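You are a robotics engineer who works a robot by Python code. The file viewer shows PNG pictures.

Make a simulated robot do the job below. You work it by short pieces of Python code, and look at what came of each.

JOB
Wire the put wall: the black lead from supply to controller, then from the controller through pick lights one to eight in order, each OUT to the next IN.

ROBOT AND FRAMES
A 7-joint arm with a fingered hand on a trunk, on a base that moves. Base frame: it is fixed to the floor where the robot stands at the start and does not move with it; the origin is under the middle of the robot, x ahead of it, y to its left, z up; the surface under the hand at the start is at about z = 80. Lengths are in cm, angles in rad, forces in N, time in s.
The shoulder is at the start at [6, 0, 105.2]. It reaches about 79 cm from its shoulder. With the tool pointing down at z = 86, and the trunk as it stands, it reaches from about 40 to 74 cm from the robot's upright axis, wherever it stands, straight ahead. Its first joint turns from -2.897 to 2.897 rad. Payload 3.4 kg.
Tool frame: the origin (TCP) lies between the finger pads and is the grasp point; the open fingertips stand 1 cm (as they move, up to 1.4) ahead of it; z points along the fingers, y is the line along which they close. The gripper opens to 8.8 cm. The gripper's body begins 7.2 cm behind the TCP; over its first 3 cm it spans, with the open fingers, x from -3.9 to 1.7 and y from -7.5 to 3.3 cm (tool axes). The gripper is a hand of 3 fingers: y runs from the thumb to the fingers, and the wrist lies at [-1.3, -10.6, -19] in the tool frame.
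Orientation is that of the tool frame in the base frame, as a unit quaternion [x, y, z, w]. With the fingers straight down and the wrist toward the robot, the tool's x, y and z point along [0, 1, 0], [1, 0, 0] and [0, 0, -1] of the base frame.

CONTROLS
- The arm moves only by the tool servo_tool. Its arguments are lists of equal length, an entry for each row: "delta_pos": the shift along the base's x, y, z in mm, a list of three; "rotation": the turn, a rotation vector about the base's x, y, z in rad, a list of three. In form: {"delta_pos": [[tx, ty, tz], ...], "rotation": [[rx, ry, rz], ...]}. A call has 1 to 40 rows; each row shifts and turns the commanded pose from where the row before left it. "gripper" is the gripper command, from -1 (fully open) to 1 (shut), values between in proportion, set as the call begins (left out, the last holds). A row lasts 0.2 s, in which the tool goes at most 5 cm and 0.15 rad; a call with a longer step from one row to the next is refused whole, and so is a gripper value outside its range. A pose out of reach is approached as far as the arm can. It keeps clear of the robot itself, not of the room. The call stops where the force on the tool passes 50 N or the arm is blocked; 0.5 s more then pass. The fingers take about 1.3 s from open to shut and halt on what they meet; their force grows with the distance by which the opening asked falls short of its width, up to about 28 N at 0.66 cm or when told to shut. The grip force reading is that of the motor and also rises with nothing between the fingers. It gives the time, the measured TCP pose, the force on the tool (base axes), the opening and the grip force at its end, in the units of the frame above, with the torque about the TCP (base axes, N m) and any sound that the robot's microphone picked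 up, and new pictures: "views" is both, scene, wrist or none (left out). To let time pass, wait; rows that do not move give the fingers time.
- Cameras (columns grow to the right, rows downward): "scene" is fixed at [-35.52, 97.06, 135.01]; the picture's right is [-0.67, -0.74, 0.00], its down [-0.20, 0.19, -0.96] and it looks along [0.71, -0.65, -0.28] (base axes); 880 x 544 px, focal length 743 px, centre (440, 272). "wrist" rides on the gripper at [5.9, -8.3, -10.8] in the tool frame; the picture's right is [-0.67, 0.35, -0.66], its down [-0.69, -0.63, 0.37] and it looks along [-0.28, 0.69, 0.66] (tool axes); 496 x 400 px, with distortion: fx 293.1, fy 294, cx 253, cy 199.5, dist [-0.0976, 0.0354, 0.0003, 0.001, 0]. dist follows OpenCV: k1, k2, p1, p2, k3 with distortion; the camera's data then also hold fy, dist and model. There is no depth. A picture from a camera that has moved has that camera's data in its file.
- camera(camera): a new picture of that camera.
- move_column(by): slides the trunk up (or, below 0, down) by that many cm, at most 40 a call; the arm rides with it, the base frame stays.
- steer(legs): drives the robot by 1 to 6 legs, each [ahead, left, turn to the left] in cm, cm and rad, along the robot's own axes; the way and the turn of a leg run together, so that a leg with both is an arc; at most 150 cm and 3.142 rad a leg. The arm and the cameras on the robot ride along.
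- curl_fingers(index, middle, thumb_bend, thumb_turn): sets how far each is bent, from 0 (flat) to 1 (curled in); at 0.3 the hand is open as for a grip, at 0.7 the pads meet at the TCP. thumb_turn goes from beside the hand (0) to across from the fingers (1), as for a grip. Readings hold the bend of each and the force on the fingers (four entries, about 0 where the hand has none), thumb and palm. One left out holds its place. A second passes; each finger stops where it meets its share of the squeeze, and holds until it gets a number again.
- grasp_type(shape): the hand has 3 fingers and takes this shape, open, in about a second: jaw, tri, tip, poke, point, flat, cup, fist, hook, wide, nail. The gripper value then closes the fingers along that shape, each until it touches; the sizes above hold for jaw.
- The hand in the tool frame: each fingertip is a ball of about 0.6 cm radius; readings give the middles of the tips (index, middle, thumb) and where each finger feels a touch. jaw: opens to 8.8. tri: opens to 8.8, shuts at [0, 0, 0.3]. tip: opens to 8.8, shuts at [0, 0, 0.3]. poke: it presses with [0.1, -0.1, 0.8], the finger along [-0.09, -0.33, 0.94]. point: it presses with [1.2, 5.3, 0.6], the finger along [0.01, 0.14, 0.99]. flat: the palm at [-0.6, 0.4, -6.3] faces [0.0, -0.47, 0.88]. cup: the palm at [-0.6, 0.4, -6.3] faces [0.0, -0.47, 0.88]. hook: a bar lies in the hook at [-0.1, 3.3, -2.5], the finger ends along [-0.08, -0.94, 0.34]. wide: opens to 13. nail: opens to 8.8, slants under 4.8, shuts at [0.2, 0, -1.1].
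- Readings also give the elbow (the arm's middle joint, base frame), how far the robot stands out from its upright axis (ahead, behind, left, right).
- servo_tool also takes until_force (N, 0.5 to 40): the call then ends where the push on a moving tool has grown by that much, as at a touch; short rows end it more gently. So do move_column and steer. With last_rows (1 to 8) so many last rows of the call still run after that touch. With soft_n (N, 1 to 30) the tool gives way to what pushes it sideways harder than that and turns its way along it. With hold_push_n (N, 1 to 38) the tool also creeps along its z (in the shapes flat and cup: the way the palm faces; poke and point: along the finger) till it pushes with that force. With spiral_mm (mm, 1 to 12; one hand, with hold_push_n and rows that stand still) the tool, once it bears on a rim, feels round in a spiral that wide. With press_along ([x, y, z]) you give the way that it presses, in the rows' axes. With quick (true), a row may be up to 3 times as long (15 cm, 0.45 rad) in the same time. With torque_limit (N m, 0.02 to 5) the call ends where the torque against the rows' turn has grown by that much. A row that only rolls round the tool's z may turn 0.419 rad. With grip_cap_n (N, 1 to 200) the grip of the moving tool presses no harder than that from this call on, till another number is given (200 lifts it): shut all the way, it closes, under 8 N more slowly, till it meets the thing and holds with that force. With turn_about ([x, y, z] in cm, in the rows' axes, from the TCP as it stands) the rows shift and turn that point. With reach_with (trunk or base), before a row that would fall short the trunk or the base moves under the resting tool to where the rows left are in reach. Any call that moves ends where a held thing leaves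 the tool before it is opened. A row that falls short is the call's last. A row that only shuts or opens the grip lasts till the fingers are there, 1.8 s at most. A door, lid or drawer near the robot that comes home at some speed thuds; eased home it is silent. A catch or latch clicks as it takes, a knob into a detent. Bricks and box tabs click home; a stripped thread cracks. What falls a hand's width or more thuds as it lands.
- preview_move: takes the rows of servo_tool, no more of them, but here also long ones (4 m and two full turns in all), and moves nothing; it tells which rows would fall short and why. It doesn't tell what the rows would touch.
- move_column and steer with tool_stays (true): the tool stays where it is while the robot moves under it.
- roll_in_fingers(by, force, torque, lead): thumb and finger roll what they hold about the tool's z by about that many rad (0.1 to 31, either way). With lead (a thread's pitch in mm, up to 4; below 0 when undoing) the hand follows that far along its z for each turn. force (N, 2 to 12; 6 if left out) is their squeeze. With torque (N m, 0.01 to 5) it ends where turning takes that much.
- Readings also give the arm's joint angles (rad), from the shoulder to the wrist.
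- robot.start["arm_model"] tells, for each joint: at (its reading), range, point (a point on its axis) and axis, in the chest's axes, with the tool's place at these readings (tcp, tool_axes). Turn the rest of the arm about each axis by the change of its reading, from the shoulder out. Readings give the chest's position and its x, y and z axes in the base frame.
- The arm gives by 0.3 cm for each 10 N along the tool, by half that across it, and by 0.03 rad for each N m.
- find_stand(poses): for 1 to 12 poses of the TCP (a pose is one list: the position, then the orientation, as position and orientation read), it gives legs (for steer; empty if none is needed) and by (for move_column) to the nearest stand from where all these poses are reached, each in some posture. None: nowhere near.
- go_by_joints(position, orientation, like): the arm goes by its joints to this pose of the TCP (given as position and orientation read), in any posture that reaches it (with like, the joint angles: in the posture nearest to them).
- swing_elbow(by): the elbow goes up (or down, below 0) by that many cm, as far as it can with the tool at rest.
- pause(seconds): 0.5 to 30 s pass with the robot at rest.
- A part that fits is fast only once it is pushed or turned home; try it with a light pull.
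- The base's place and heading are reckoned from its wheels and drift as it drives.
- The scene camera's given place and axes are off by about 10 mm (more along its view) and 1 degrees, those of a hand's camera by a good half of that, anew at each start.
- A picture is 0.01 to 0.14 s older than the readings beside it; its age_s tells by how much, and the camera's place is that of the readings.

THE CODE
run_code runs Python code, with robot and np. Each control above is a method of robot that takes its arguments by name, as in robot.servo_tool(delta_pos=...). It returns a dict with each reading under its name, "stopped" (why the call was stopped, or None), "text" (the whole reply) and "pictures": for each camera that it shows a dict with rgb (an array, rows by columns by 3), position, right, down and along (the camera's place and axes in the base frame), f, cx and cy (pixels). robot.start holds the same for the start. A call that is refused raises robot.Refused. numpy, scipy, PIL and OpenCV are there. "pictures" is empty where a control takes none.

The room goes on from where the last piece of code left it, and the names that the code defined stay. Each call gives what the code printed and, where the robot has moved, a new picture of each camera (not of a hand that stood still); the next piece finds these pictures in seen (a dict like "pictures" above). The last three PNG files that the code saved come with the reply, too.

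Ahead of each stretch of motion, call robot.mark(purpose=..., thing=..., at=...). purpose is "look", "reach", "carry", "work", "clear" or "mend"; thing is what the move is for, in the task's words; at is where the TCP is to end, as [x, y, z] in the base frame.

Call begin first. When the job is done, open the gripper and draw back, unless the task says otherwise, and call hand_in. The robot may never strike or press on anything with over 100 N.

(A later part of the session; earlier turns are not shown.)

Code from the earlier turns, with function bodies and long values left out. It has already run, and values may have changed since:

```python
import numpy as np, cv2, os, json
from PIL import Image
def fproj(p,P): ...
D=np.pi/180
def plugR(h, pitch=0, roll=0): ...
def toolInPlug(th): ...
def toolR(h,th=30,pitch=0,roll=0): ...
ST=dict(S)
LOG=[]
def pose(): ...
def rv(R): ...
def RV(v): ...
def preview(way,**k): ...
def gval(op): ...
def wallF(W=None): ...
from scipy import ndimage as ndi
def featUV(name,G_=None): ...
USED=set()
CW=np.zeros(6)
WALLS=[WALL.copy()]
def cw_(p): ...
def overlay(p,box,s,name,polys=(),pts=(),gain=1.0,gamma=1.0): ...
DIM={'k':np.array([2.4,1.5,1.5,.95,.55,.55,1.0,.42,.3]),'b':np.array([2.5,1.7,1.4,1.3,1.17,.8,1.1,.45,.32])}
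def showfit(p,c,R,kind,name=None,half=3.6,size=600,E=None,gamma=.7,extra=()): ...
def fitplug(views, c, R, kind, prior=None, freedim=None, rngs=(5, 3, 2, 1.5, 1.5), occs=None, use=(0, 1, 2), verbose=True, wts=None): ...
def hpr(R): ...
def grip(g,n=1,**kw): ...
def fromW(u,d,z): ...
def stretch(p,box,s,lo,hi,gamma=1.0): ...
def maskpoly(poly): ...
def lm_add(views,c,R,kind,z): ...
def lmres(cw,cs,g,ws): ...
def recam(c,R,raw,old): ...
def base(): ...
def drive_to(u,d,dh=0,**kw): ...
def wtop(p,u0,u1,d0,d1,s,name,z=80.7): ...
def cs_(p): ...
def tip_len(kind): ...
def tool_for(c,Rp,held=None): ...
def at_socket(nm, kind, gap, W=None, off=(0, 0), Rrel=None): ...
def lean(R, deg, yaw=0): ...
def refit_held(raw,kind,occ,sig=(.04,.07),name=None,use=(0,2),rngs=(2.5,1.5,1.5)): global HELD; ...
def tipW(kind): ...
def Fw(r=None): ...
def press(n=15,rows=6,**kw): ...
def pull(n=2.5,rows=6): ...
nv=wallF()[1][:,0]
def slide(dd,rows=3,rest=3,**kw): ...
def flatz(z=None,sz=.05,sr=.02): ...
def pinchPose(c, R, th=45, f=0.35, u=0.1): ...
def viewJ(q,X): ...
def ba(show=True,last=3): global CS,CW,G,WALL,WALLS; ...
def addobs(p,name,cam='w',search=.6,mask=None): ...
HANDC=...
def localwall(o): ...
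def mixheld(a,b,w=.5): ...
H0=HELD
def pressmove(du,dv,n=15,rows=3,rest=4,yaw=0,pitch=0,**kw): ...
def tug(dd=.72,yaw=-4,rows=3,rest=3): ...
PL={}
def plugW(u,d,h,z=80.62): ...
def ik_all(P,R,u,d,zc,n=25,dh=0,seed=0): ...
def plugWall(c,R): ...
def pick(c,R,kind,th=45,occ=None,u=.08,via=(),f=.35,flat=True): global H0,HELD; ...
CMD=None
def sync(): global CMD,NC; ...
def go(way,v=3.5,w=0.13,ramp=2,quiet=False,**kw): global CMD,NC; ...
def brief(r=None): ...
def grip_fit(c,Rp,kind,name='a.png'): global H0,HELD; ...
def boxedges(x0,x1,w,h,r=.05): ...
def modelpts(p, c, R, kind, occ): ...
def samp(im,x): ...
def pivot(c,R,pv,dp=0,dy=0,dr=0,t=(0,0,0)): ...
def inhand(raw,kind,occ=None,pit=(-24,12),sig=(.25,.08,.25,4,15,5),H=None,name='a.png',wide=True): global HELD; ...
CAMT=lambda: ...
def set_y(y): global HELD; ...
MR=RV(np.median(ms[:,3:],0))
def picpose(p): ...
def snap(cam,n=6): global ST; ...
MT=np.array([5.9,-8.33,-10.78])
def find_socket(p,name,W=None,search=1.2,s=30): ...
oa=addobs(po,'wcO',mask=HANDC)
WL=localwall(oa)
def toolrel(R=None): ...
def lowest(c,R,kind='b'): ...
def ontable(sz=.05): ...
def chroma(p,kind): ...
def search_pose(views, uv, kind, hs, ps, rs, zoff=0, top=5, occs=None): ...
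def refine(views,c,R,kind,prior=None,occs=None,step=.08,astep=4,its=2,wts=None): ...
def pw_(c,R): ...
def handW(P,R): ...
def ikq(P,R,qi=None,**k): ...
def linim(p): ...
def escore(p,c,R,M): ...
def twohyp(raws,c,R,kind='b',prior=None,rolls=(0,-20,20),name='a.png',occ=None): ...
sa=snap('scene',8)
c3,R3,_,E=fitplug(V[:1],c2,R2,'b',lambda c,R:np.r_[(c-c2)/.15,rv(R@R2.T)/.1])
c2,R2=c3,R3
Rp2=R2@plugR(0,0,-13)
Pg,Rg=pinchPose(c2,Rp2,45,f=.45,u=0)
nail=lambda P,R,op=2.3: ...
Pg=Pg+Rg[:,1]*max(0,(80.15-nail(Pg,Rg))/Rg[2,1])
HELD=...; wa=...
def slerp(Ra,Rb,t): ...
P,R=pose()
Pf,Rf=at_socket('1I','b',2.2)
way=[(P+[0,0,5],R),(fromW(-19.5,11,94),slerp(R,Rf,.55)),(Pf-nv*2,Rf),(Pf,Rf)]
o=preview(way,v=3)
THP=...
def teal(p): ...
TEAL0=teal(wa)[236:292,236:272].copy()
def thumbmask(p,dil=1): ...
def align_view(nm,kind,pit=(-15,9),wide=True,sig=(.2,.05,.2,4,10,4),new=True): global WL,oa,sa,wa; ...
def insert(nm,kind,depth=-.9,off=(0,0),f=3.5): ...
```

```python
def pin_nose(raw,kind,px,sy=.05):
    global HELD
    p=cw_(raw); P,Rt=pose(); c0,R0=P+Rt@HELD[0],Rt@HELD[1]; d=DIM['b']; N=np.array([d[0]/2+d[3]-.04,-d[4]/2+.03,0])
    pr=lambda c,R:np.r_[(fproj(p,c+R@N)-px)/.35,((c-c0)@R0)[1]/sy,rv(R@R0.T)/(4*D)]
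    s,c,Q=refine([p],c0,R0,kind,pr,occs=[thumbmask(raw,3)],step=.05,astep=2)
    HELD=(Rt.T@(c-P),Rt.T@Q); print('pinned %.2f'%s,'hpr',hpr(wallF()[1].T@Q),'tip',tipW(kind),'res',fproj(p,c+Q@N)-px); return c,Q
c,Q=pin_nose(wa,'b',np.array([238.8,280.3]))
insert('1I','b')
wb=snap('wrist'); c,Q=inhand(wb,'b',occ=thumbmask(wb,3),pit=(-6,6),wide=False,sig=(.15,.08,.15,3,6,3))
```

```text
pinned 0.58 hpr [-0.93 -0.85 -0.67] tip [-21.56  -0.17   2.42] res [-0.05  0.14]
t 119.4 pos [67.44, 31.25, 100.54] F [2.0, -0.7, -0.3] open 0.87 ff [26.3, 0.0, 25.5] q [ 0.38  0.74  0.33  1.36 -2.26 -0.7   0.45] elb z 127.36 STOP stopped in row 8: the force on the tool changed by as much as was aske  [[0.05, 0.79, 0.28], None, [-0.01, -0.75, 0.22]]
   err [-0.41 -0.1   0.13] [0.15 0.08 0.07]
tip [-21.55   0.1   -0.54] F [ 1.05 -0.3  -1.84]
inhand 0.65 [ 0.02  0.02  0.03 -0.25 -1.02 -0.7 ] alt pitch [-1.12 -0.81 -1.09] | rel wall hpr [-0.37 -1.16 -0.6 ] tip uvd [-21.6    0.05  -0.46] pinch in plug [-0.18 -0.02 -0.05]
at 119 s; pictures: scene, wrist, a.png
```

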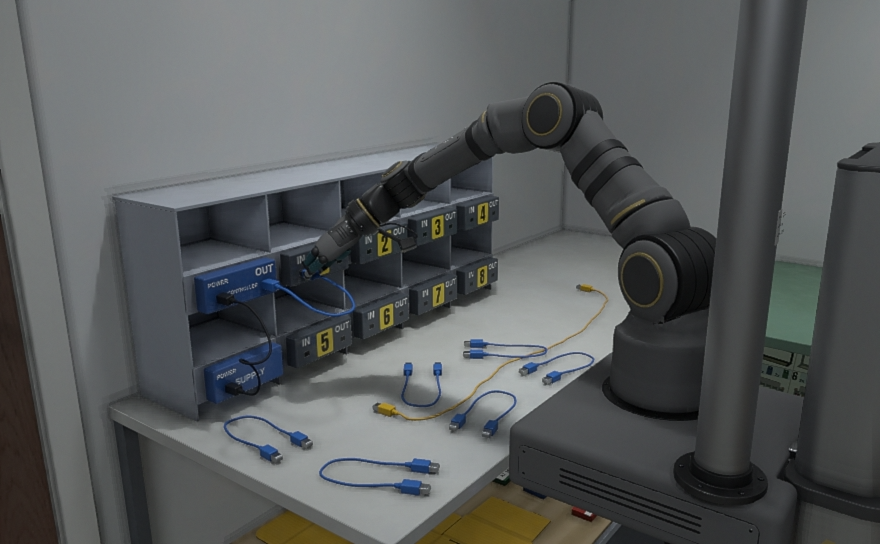

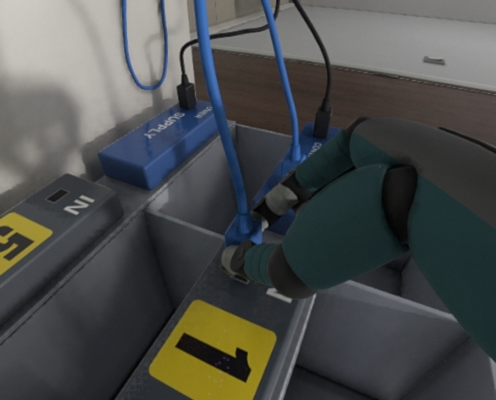

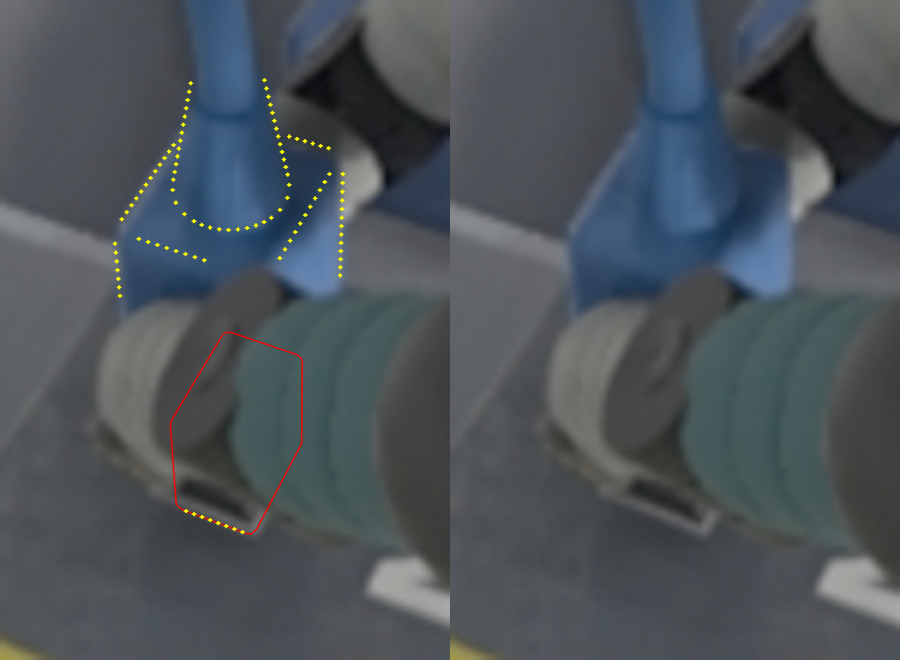

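```python
def home(kind='b',n=18,du=.03,dv=-.1,yaw=2.5):
    o=pressmove(du,dv,n,rows=4,rest=7,yaw=yaw); print('tip',tipW(kind),'F',Fw()); return o
o=home()
if 'heard' in o: tug(1.1,-2); USED.add('1I')
else:
    wb=snap('wrist'); c,Q=inhand(wb,'b',occ=thumbmask(wb,3),pit=(-9,9),wide=True,sig=(.2,.08,.15,4,6,3))
```

```text
t 121.9 pos [68.35, 31.42, 100.55] F [-10.83, -1.55, 0.66] open 0.92 ff [28.1, 0.0, 28.5] q [ 0.34  0.82  0.3   1.22 -2.3  -0.78  0.5 ] elb z 125.91  HEARD snap [[0.07, 0.76, 0.29], None, [0.25, -0.81, 0.26]]
tip [-21.68   0.17  -1.49] F [-0.46  0.66 10.93]
t 123.1 pos [68.08, 31.3, 100.46] F [3.45, 2.52, 0.4] open 0.86 ff [28.5, 0.0, 26.6] q [ 0.35  0.78  0.3   1.3  -2.27 -0.73  0.48] elb z 126.77   [[0.12, 0.78, 0.37], None, [-0.06, -0.79, 0.22]]
F(u,v,d) [-1.84  0.4  -3.85]
at 123 s; pictures: scene, wrist
```

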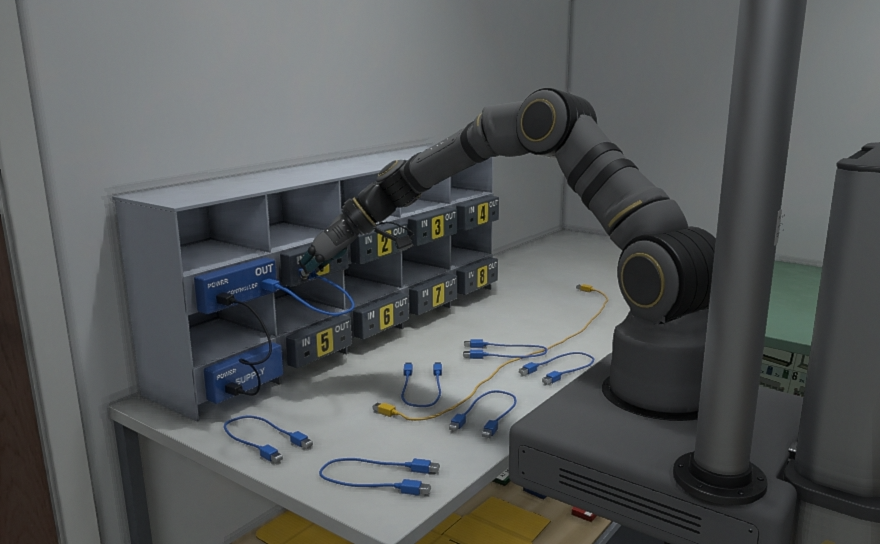

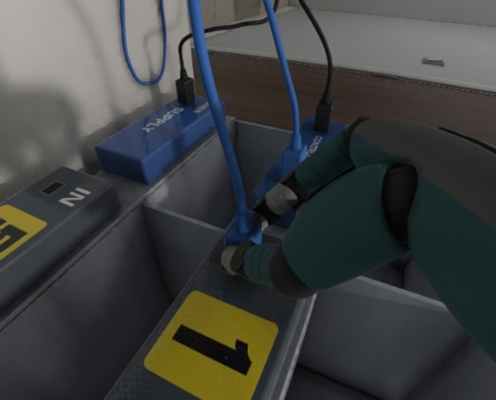

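```python
def toolW(h,th=45,p=0,r=0): return wallF()[1]@toolR(h,th,p,r)
P,R=pose()
robot.mark(purpose='clear',thing='blue plug in light 1 IN',at=(P+[0,0,4]-nv*3).tolist())
grip(gval(3.4)); sync()
cA,RA=plugW(*PL['A1']); Pg,Rg=pinchPose(cA,RA,28)
robot.mark(purpose='reach',thing='blue lead for light 1 OUT, first plug',at=Pg.tolist())
way=[(P+[0,0,4]-nv*2.5,R),(fromW(-19,16,109),toolW(-25,40)),(fromW(-14,24,106),toolW(-100,32)),(fromW(-12,27,100),toolW(-185,28))]
o=preview(way)
if 'every row' in o['text']: go(way)
```

```text
t 125.3 pos [68.06, 31.39, 100.56] F [0.45, 0.4, -0.45] open 3.38 ff [0.0, 0.1, 0.0] q [ 0.35  0.78  0.3   1.3  -2.27 -0.73  0.48] elb z 126.77   
29 rows; would fall short: row 23, 24, 25, 26, 27, 28 (row 23: joint 2, 7 at its end (1 is at the shoulder); short by 0.5 cm and 0.105 rad; another posture of the arm reaches the last pose; with reach_with the robot looks for a place from which the rows are in reach)
fingertips at the last pose, as now bent (base frame): [[44.9, 15.0, 99.7], [45.9, 17.8, 103.8], [44.4, 19.6, 99.8]]
at 125 s; pictures: scene, wrist
```

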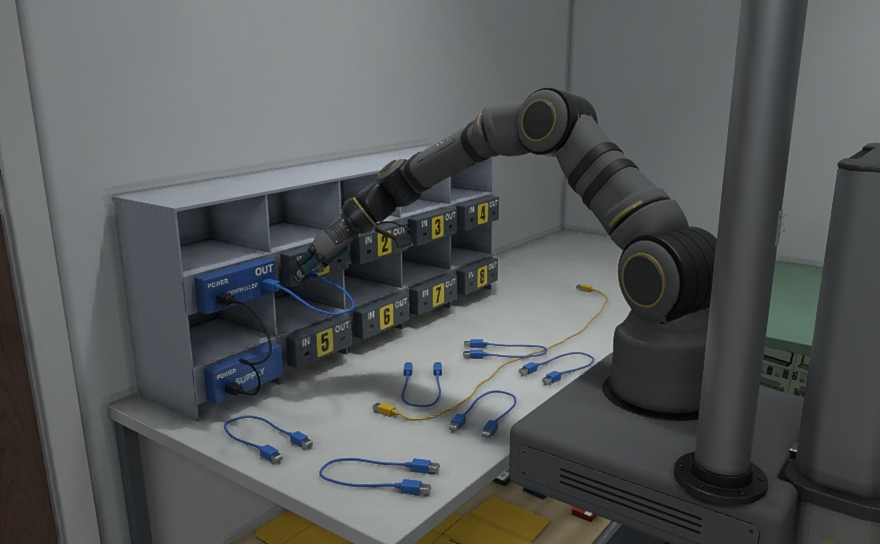

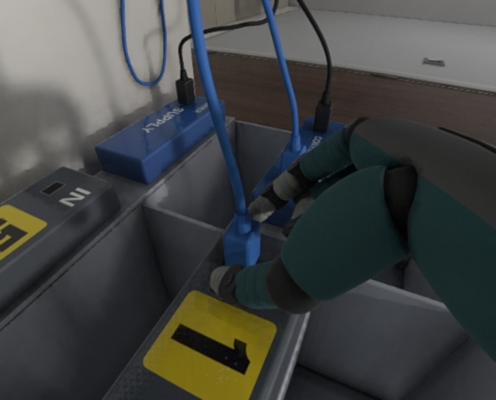

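```python
way=[(P+[0,0,4]-nv*2.5,R),(fromW(-18,17,106),toolW(-5,45)),(fromW(-15,26,94),toolW(-45,45)),(fromW(-14,29,92),toolW(-120,38)),(fromW(-12,29,96),toolW(-185,28))]
o=preview(way)
if 'every row' in o['text']:
    go(way)
    print(ST['stands out'])
```

```text
32 rows; would fall short: row 11, 12, 13, 14, 15, 16 (row 11: joint 4 at its end (1 is at the shoulder); short by 2.2 cm and 0.105 rad; another posture of the arm reaches the last pose; with reach_with the robot looks for a place from which the rows are in reach)
fingertips at the last pose, as now bent (base frame): [[42.9, 14.6, 95.7], [43.9, 17.4, 99.9], [42.5, 19.2, 95.8]]
at 125 s; pictures: scene, wrist
```

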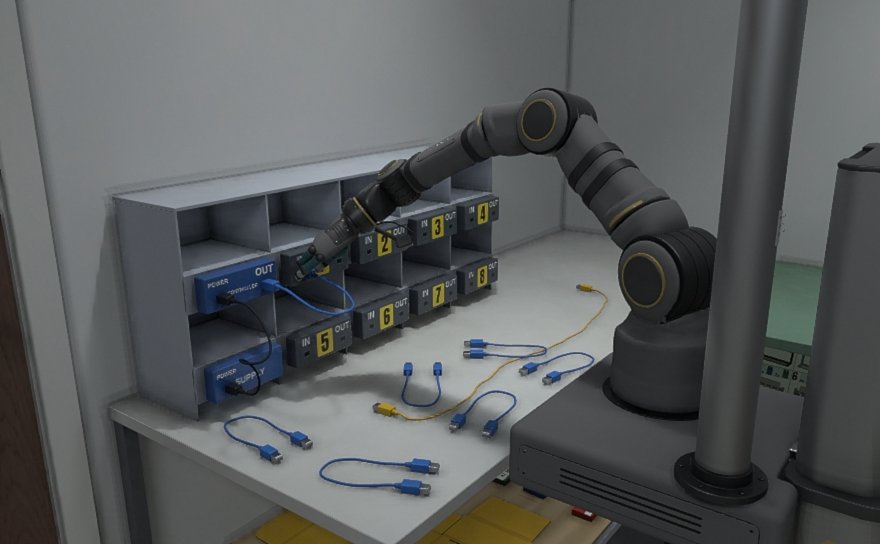

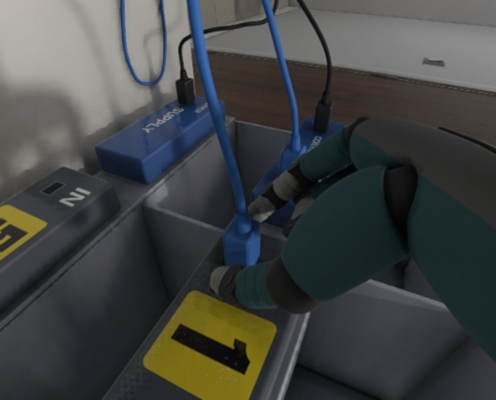

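```python
way=[(P+[0,0,4]-nv*2.5,R),(fromW(-14,14,104),toolW(-5,45)),(fromW(-10,19,93),toolW(-45,45)),(fromW(-10,24,92),toolW(-115,38)),(fromW(-12,29,96),toolW(-185,28))]
o=preview(way)
if 'every row' in o['text']:
    go(way)
    print(ST['stands out'])
    drive_to(-45,67.4); sync()
    wa=snap('wrist'); sa=snap('scene')
```

```text
32 rows; every row is in reach
fingertips at the last pose, as now bent (base frame): [[42.9, 14.6, 95.7], [43.9, 17.5, 99.8], [42.4, 19.3, 95.8]]
t 132.2 pos [42.66, 16.9, 95.99] F [-0.3, 0.0, -0.9] open 3.43 ff [0.0, 0.0, 0.1] q [ 0.06  0.56  0.16  1.72  2.51 -1.51 -1.29] elb z 130.74   
   err [-0.25 -0.09 -0.01] [-0.21  0.15 -0.2 ]
[54.2, 27.8, 26.9, 27.6]
leg [ 1.31 26.19] -0.0025952919554505516
t 134.1 pos [39.51, 42.16, 95.92] F [-0.2, 0.3, -0.3] open 3.43 ff [0.0, 0.1, 0.0] q [ 0.06  0.56  0.16  1.72  2.51 -1.51 -1.29] elb z 130.42   
[-0.88, 42.12, 0.179] [-44.74  67.44   0.  ] [54.2, 27.8, 26.5, 27.9]
at 134 s; pictures: scene, wrist
```

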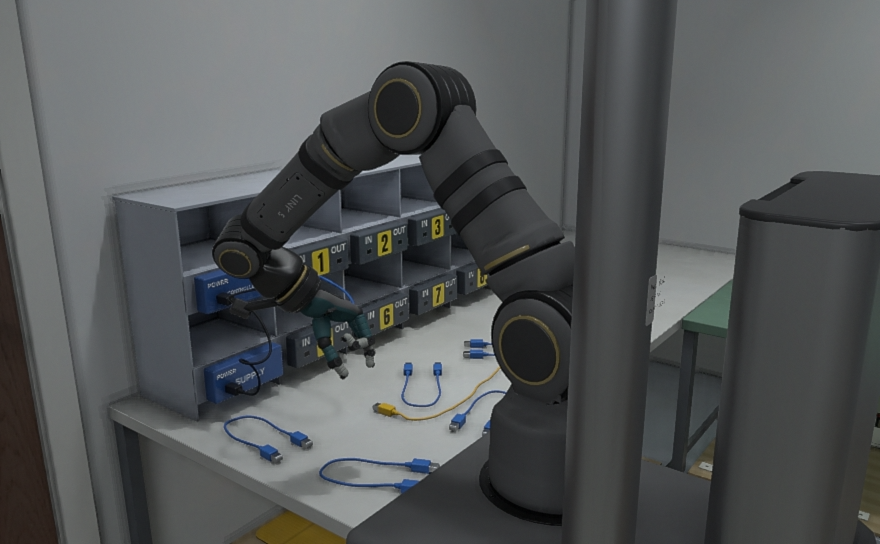

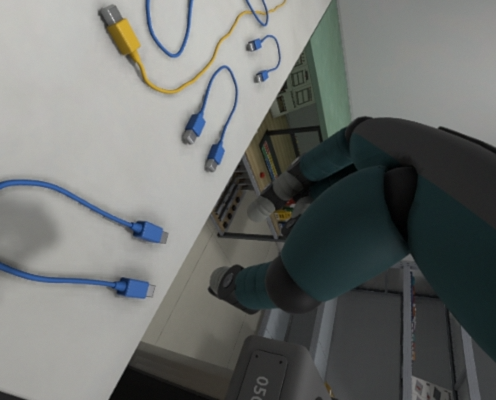

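```python
for k in('C1','C2','Y1'):
    c0,R0=plugW(*PL[k],80.66); c,R,_,E=fitplug([cw_(wa)],c0,R0,'y' if k[0]=='Y' else 'b',flatz(z=80.66),rngs=(9,6,3,2,1.5),verbose=False); print(k,plugWall(c,R)-PL[k],len(E[0]))
cA,RA=plugW(-37.7,15.0,175.5,80.66); Pg,Rg=pinchPose(cA,RA,28)
way=[(fromW(-40,23,89),Rg),(Pg+[0,0,3]-nv*1.5,Rg)]
handW(Pg,Rg)
o=preview(way+[(Pg,Rg),(Pg+[0,0,3]-nv*3,Rg),(fromW(-38,27,98),Rg)])
if 'every row' in o['text']:
    go(way,v=2.5)
    wa=snap('wrist'); sa=snap('scene')
    c,R,_,E=fitplug([cw_(wa)],cA,RA,'b',flatz(z=80.66,sz=.05,sr=.02),rngs=(12,8,5,3,2,1.5)); print(pw_(c,R))
    showfit(cw_(wa),c,R,'b','a.png',size=500,E=E[0])
```

```text
C1 [ 0.14 -0.12 -0.53] 58
C2 [ 0.14 -0.12  0.35] 65
Y1 [ 0.03 -0.12  0.61] 99
{'index': [-35.4, 14.8, 80.8], 'thumb': [-40.0, 14.5, 80.8], 'knuckle': [-34.4, 11.9, 86.3], 'palm': [-39.4, 11.5, 88.6], 'flange': [-43.6, 8.9, 93.5], 'wrist': [-47.6, 5.9, 98.4], 'cam': [-46.4, 3.3, 88.5], 'thumbbase': [-42.1, 12.3, 84.6]}
15 rows; every row is in reach
fingertips at the last pose, as now bent (base frame): [[40.2, 40.5, 97.8], [41.3, 43.3, 102.0], [39.8, 45.2, 98.0]]
t 136.6 pos [51.0, 44.81, 84.01] F [0.6, -0.7, 0.5] open 3.43 ff [0.0, 0.0, 0.1] q [ 0.01  1.27  0.15  0.86  2.44 -1.62 -1.39] elb z 114.55   
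   err [ 0.01  0.21 -0.03] [-0.06  0.04 -0.14]
plug [51.9  44.41 80.61] h,p,r [-175.71   -0.72   -0.81] n [130] med [np.float64(0.23)] sd [0.02 0.03 0.03] [0.83 0.37 0.41] 
uvd [-37.31  15.14] z 80.61 hpr [173.73  -0.72  -0.81]
at 137 s; pictures: scene, wrist, a.png
```

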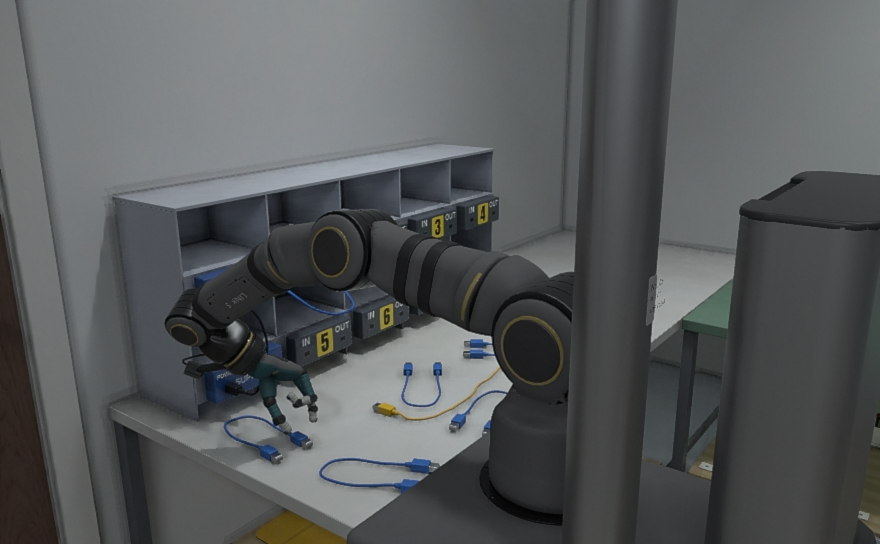

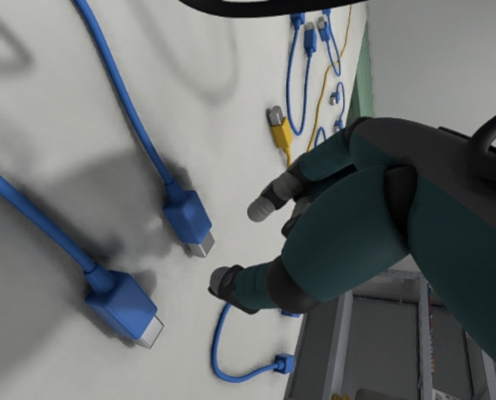

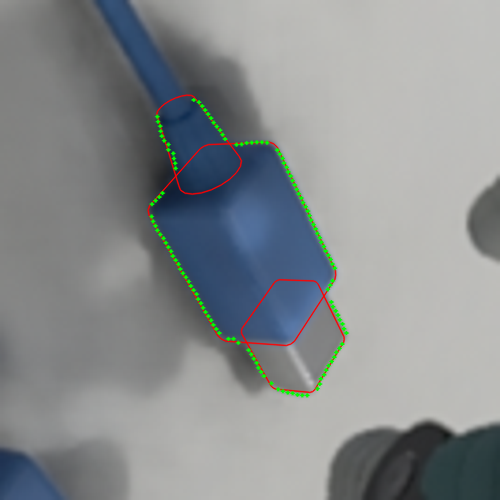

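```python
def pickflat(c,h,kind,th=45,f=.35,zn=80.1):
    global HELD,H0,wa
    Rp=wallF()[1]@plugR(h); Pg,Rg=pinchPose(c,Rp,th,f=f); Pg[2]+=zn-nail(Pg,Rg)
    o=go([(Pg,Rg)],v=1.2,ramp=1,until_force=3)
    if o['stopped'] or max(o['finger forces'])>.5:
        print('touch -> up'); go([(CMD[0]+[0,0,.15],Rg)],v=1,ramp=1)
    o=grip(1)
    wa=snap('wrist'); P,R=pose(); c0=c+Rp[:,1]*((P-c)@Rp[:,1]-.03); HELD=(R.T@(c0-P),R.T@Rp)
    c2,Q=inhand(wa,kind,occ=thumbmask(wa,3),pit=(0,0),wide=False,sig=(.12,.04,.1,1.5,1,1.5)); H0=HELD; print('HELD',HELD[0],hpr(toolInPlug(45)@HELD[1]))
    return o
c[2]=80.66; c=c+(fromW(-37.45,15.05,80.66)-c)*.4
o=pickflat(c,174.8,'b',th=28,f=.4)
```

```text
t 138.4 pos [52.39, 44.61, 81.17] F [-0.6, 0.1, 0.0] open 3.43 ff [0.0, 0.1, 0.0] q [-0.01  1.48  0.15  0.56  2.42 -1.69 -1.45] elb z 109.24   
   err [-0.08  0.09  0.03] [-0.07  0.15  0.08]
t 140.0 pos [52.39, 44.61, 81.18] F [0.07, 0.07, 0.13] open 0.98 ff [26.5, 0.0, 26.5] q [-0.01  1.48  0.15  0.56  2.42 -1.69 -1.45] elb z 109.32   [[0.07, 0.47, 0.28], None, [-0.02, -1.13, 0.2]]
inhand 0.59 [ 0.17 -0.03 -0.1  -0.08 -0.35 -0.22] alt pitch [-0.22 -0.16 -0.35] | rel wall hpr [174.72  -0.35  -0.22] tip uvd [-37.77 -19.66  17.71] pinch in plug [-0.5   0.02  0.27]
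HELD [-0.32 -0.06  0.77] [ -0.07 -17.25  -0.18]
at 140 s; pictures: scene, wrist, a.png
```

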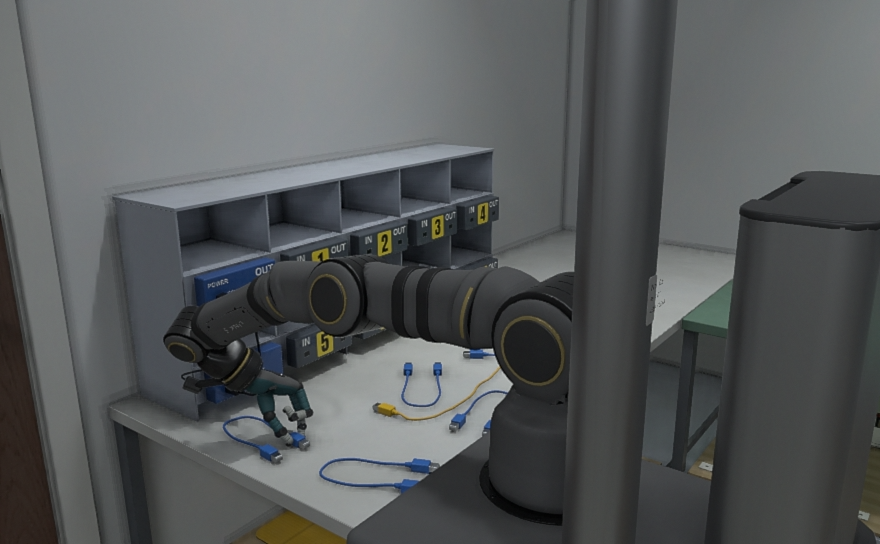

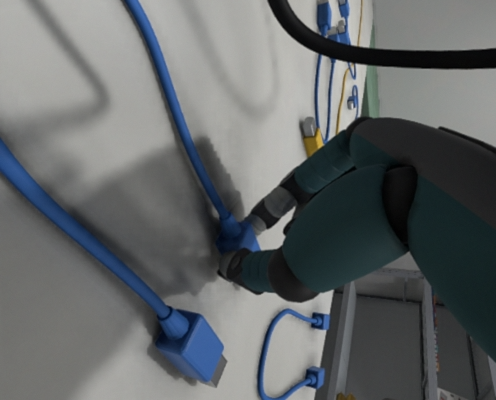

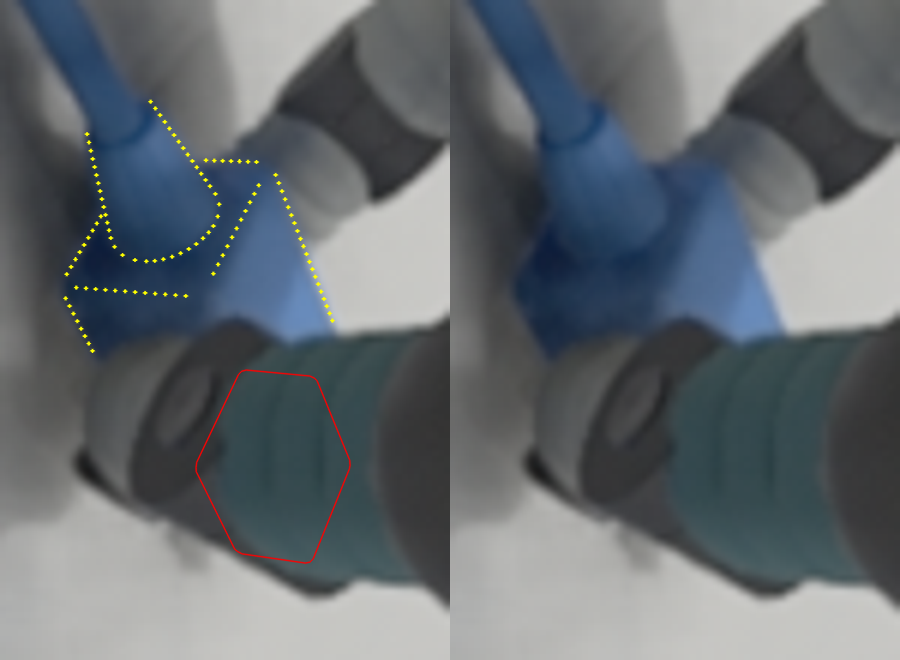

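```python
def touch_y():
    t=ST.get('touch'); return None if not t or t[0] is None or t[2] is None else (t[0][1]+t[2][1])/2
camT=MT+MR@CW[:3]
set_y(-.25); H0=HELD
P,R=pose()
robot.mark(purpose='carry',thing='blue lead, first plug to light 1 OUT',at=at_socket('1O','b',2.2)[0].tolist())
way=[(P+[0,0,2.5]-nv*3,R),(fromW(-36,24,89),toolW(-180,30)),(fromW(-34,22,91),toolW(-115,40)),(fromW(-35,19,93),toolW(-45,48)),(fromW(-37,19,98),toolW(-5,40)),(fromW(-37,18,118.5),toolW(0,30))]
o=preview(way,v=3,ramp=3)
if 'every row' in o['text']:
    go(way,v=3,ramp=3)
```

```text
38 rows; every row is in reach
fingertips at the last pose, as now bent (base frame): [[49.1, 44.4, 118.3], [47.8, 43.0, 122.6], [49.5, 42.2, 118.4]]
t 148.2 pos [49.16, 43.7, 118.62] F [-0.5, -0.4, -0.3] open 0.72 ff [25.2, 0.0, 25.2] q [ 0.55  0.18  0.09  1.48 -2.34 -1.42  0.82] elb z 135.19   [[0.03, 0.65, 0.28], None, [0.21, -1.06, 0.17]]
   err [0.02 0.12 0.12] [0.19 0.21 0.18]
at 148 s; pictures: scene, wrist
```

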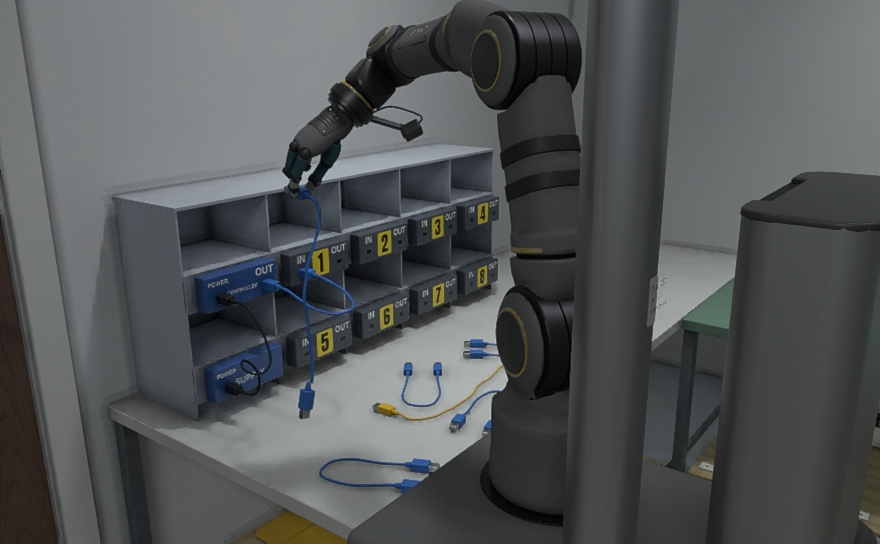

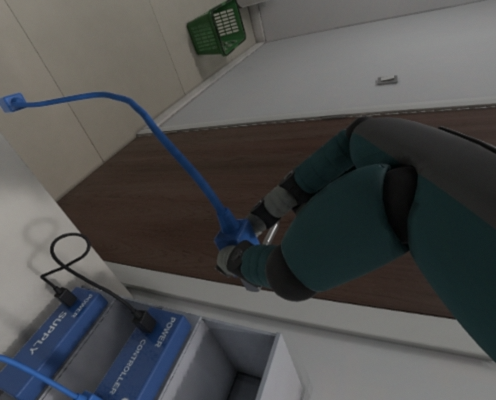

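```python
wa=snap('wrist',3); sa=snap('scene',1)
set_y(touch_y())
c,Q=inhand(wa,'b',occ=thumbmask(wa,3),pit=(-24,6),sig=(.2,.04,.2,4,15,5)); print('HELD',HELD[0],hpr(toolInPlug(45)@HELD[1]))
overlay(sa,(270,150,350,430),4,'b.png',gamma=.7)
```

```text
inhand 0.61 [-0.    0.    0.05 -2.2  -6.34 -0.4 ] alt pitch [-7.52 -6.64 -7.01] | rel wall hpr [-2.34 -8.56 -0.34] tip uvd [-36.77  18.28  15.15] pinch in plug [-0.33 -0.    0.09]
HELD [-0.27 -0.21  0.5 ] [ -2.43 -23.59   0.12]
at 152 s; pictures: a.png, b.png
```

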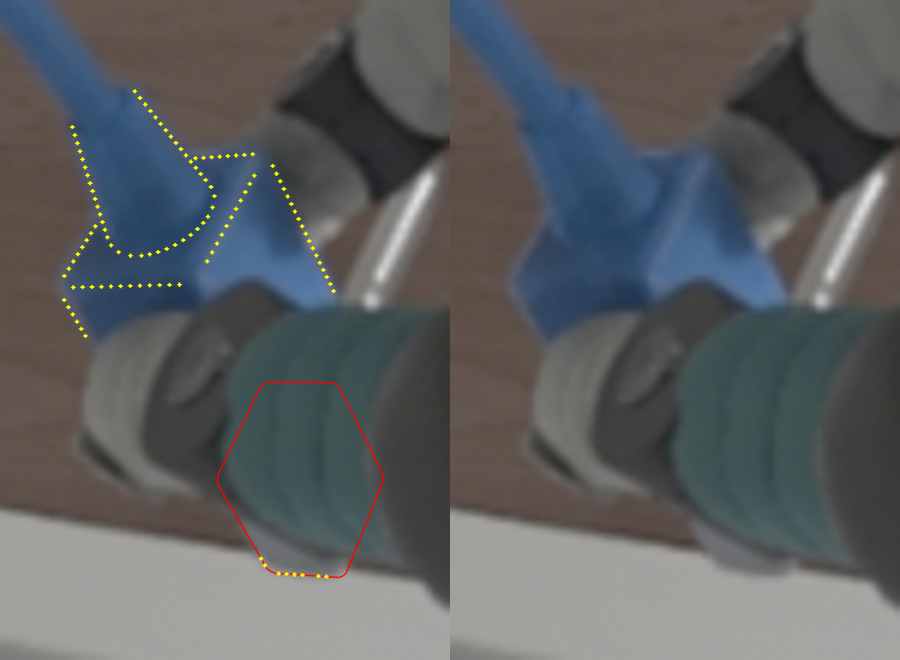

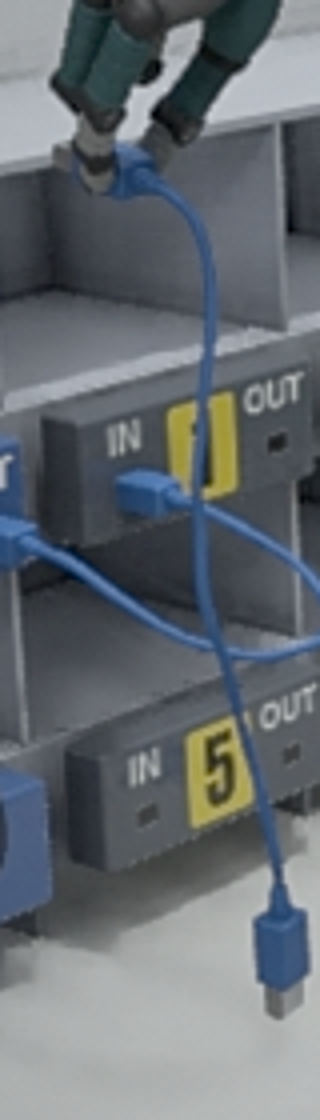

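```python
WALLS[-1]=WALLS[-2].copy(); WALL=WALLS[-1]
drive_to(1,67.3); sync()
wa=snap('wrist',1); addobs(wa,'wS3',search=1.3,mask=HANDC); ba(last=1)
def lay_way(nm,kind,du=17,dtop=5.2,tht=45):
    u=featUV(nm)[0]; Pf,Rf=at_socket(nm,kind,2.4); Rt=toolW(0,tht)
    return [(fromW(u+du,dtop,117.5),Rt),(fromW(u+du,dtop+.3,111),Rt),(fromW(u+10.5,6.5,105),slerp(Rt,Rf,.4)),(Pf,Rf)]
P,R=pose(); c_,Q_=pivot(P+R@HELD[0],R@HELD[1],P,-2); HELD=(R.T@(c_-P),R.T@Q_)
way=lay_way('1O','b')
o=preview(way+[at_socket('1O','b',-1.6)],v=2.8,ramp=5.5)
if 'every row' in o['text']:
    go(way,v=2.8,ramp=5.5); set_y(touch_y())
    c,Q=align_view('1O','b',pit=(-15,6))
    overlay(sa,(280,230,500,430),5,'c.png',gamma=.7)
```

```text
leg [  0.26 -45.71] 0.0054047080445494555
t 155.3 pos [57.67, 0.33, 118.45] F [-0.8, 0.5, -1.4] open 0.7 ff [26.7, 0.0, 26.5] q [ 0.55  0.18  0.09  1.48 -2.34 -1.42  0.82] elb z 135.59   [[0.14, 0.58, 0.35], None, [-0.08, -1.03, 0.2]]
[7.63, -1.84, 0.195] [ 0.04 67.14  0.  ] [50.6, 27.8, 26.7, 27.7]
wS3 2I 2O 3I 5O 6I 6O 7I 1tl 1tr 1bl 1br 2tl 2tr 2bl 2br 5tl 5tr 5bl 5br 6tl 6tr 6bl 6br
CW [0.01 0.75 0.39] [-0.19  0.4  -0.22] WALL [ 73.61  11.68 100.24] 10.93
  wS3 23 mean [0.16 0.14] chi 0.62
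22 rows; every row is in reach
fingertips at the last pose, as now bent (base frame): [[69.8, 24.6, 100.4], [69.1, 23.4, 105.6], [70.6, 22.7, 100.6]]
t 162.1 pos [65.92, 23.12, 100.78] F [-0.5, -0.3, 0.4] open 0.52 ff [34.5, 0.0, 34.3] q [ 0.02  0.78  0.11  1.14 -2.44 -1.    1.14] elb z 126.44   [[0.01, 0.24, 0.29], None, [-1.01, -0.93, 0.06]]
   err [-0.08 -0.02  0.17] [ 0.13 -0.14 -0.13]
w1O 1O 5I 5O 5tl 5tr 5bl 5br
CW [0.   0.75 0.39] [-0.18  0.41 -0.22] WALL [ 73.61  11.73 100.24] 10.97
  w1O 7 mean [-0.11  0.03] chi 0.82
local shift u,v,d [-0.02  0.01 -0.  ]
inhand 0.33 [-0.08  0.01 -0.02  1.27  1.87 -4.09] alt pitch [6.96 5.25 7.13] | rel wall hpr [ 1.13  1.71 -4.1 ] tip uvd [-12.39   0.09   2.64] pinch in plug [-0.12 -0.02 -0.02]
at 163 s; pictures: scene, wrist, a.png, c.png
```

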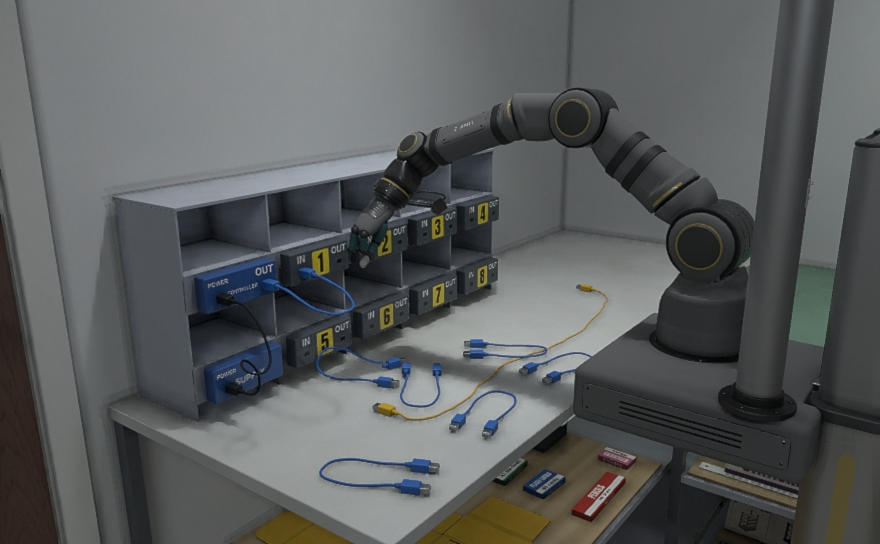

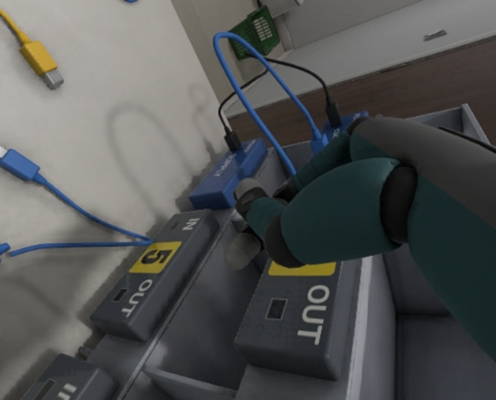

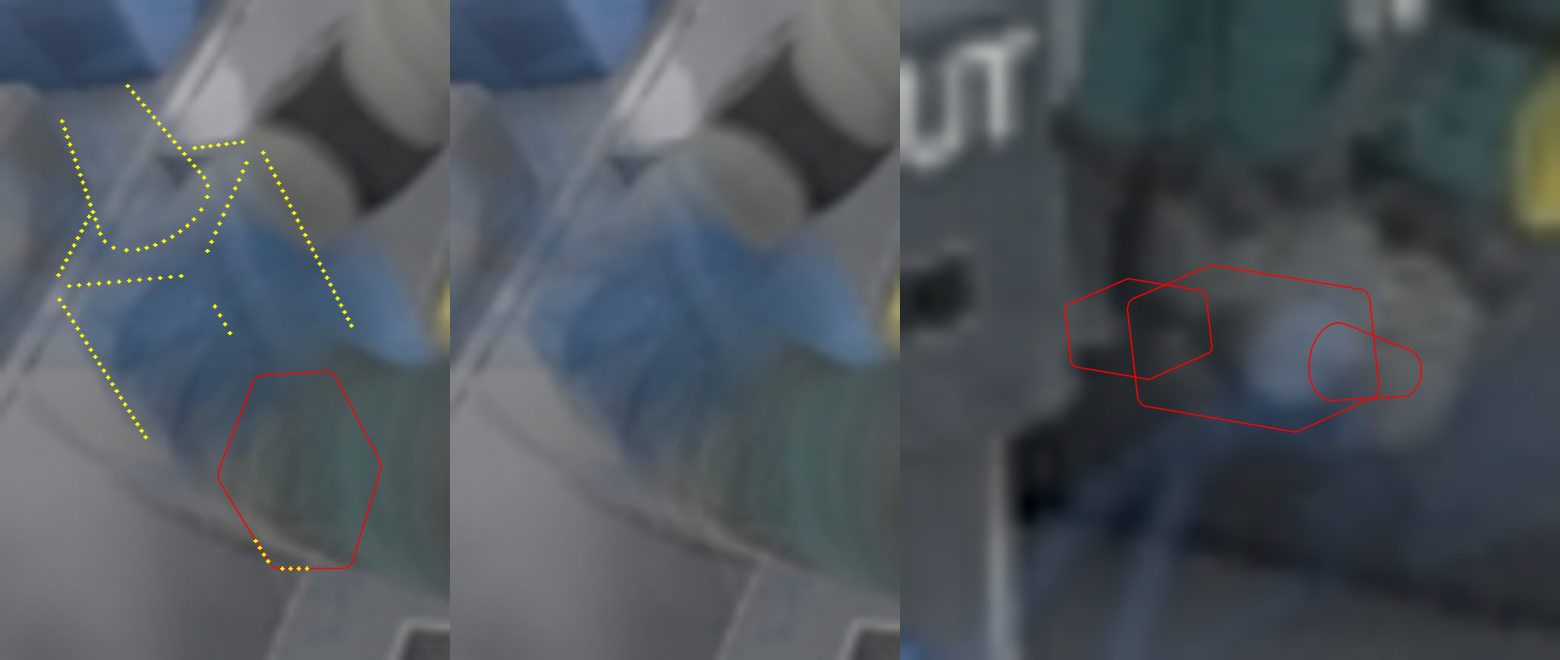

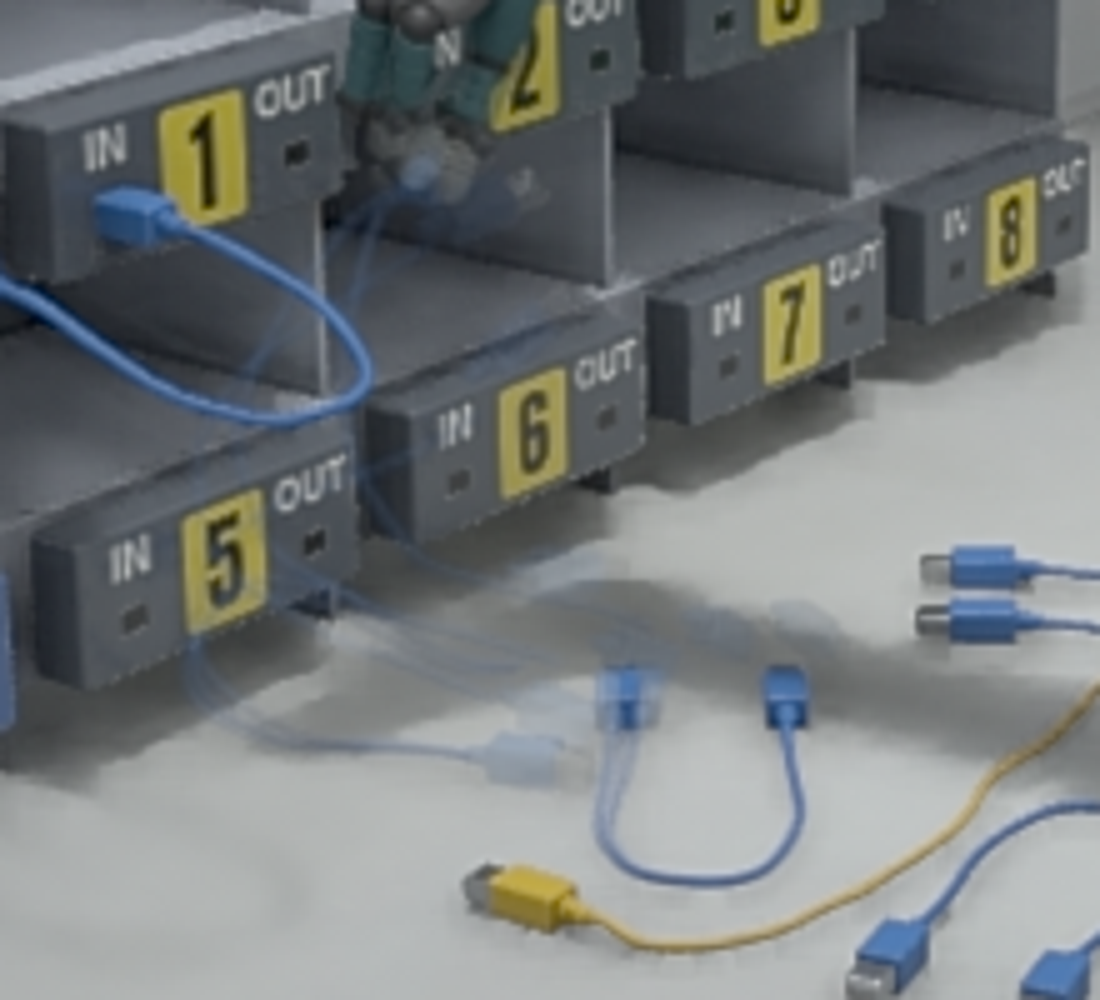

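```python
robot.mark(purpose='mend',thing='blue lead that slipped out',at=fromW(-12,12,90).tolist())
grip(gval(3.4),grip_cap_n=15)
sa=snap('scene',12); wa=snap('wrist')
overlay(sa,(300,325,460,425),9,'a.png',gamma=.7)
wtop(cs_(sa),-35,20,-3,32,24,'b.png')
print([(l['t'],l.get('heard')) for l in LOG[-4:]],ST['fingertips'])
```

```text
t 164.1 pos [65.93, 23.1, 100.8] F [0.35, 0.17, 0.09] open 3.3 ff [0.0, 0.1, 0.0] q [ 0.02  0.78  0.11  1.14 -2.44 -1.    1.14] elb z 126.44   
[(148.2, None), (155.3, None), (162.1, None), (164.1, None)] [[0.04, 2.31, 0.33], [-0.72, -0.4, -4.08], [-0.02, -2.27, 0.23]]
at 164 s; pictures: scene, wrist, a.png, b.png
```

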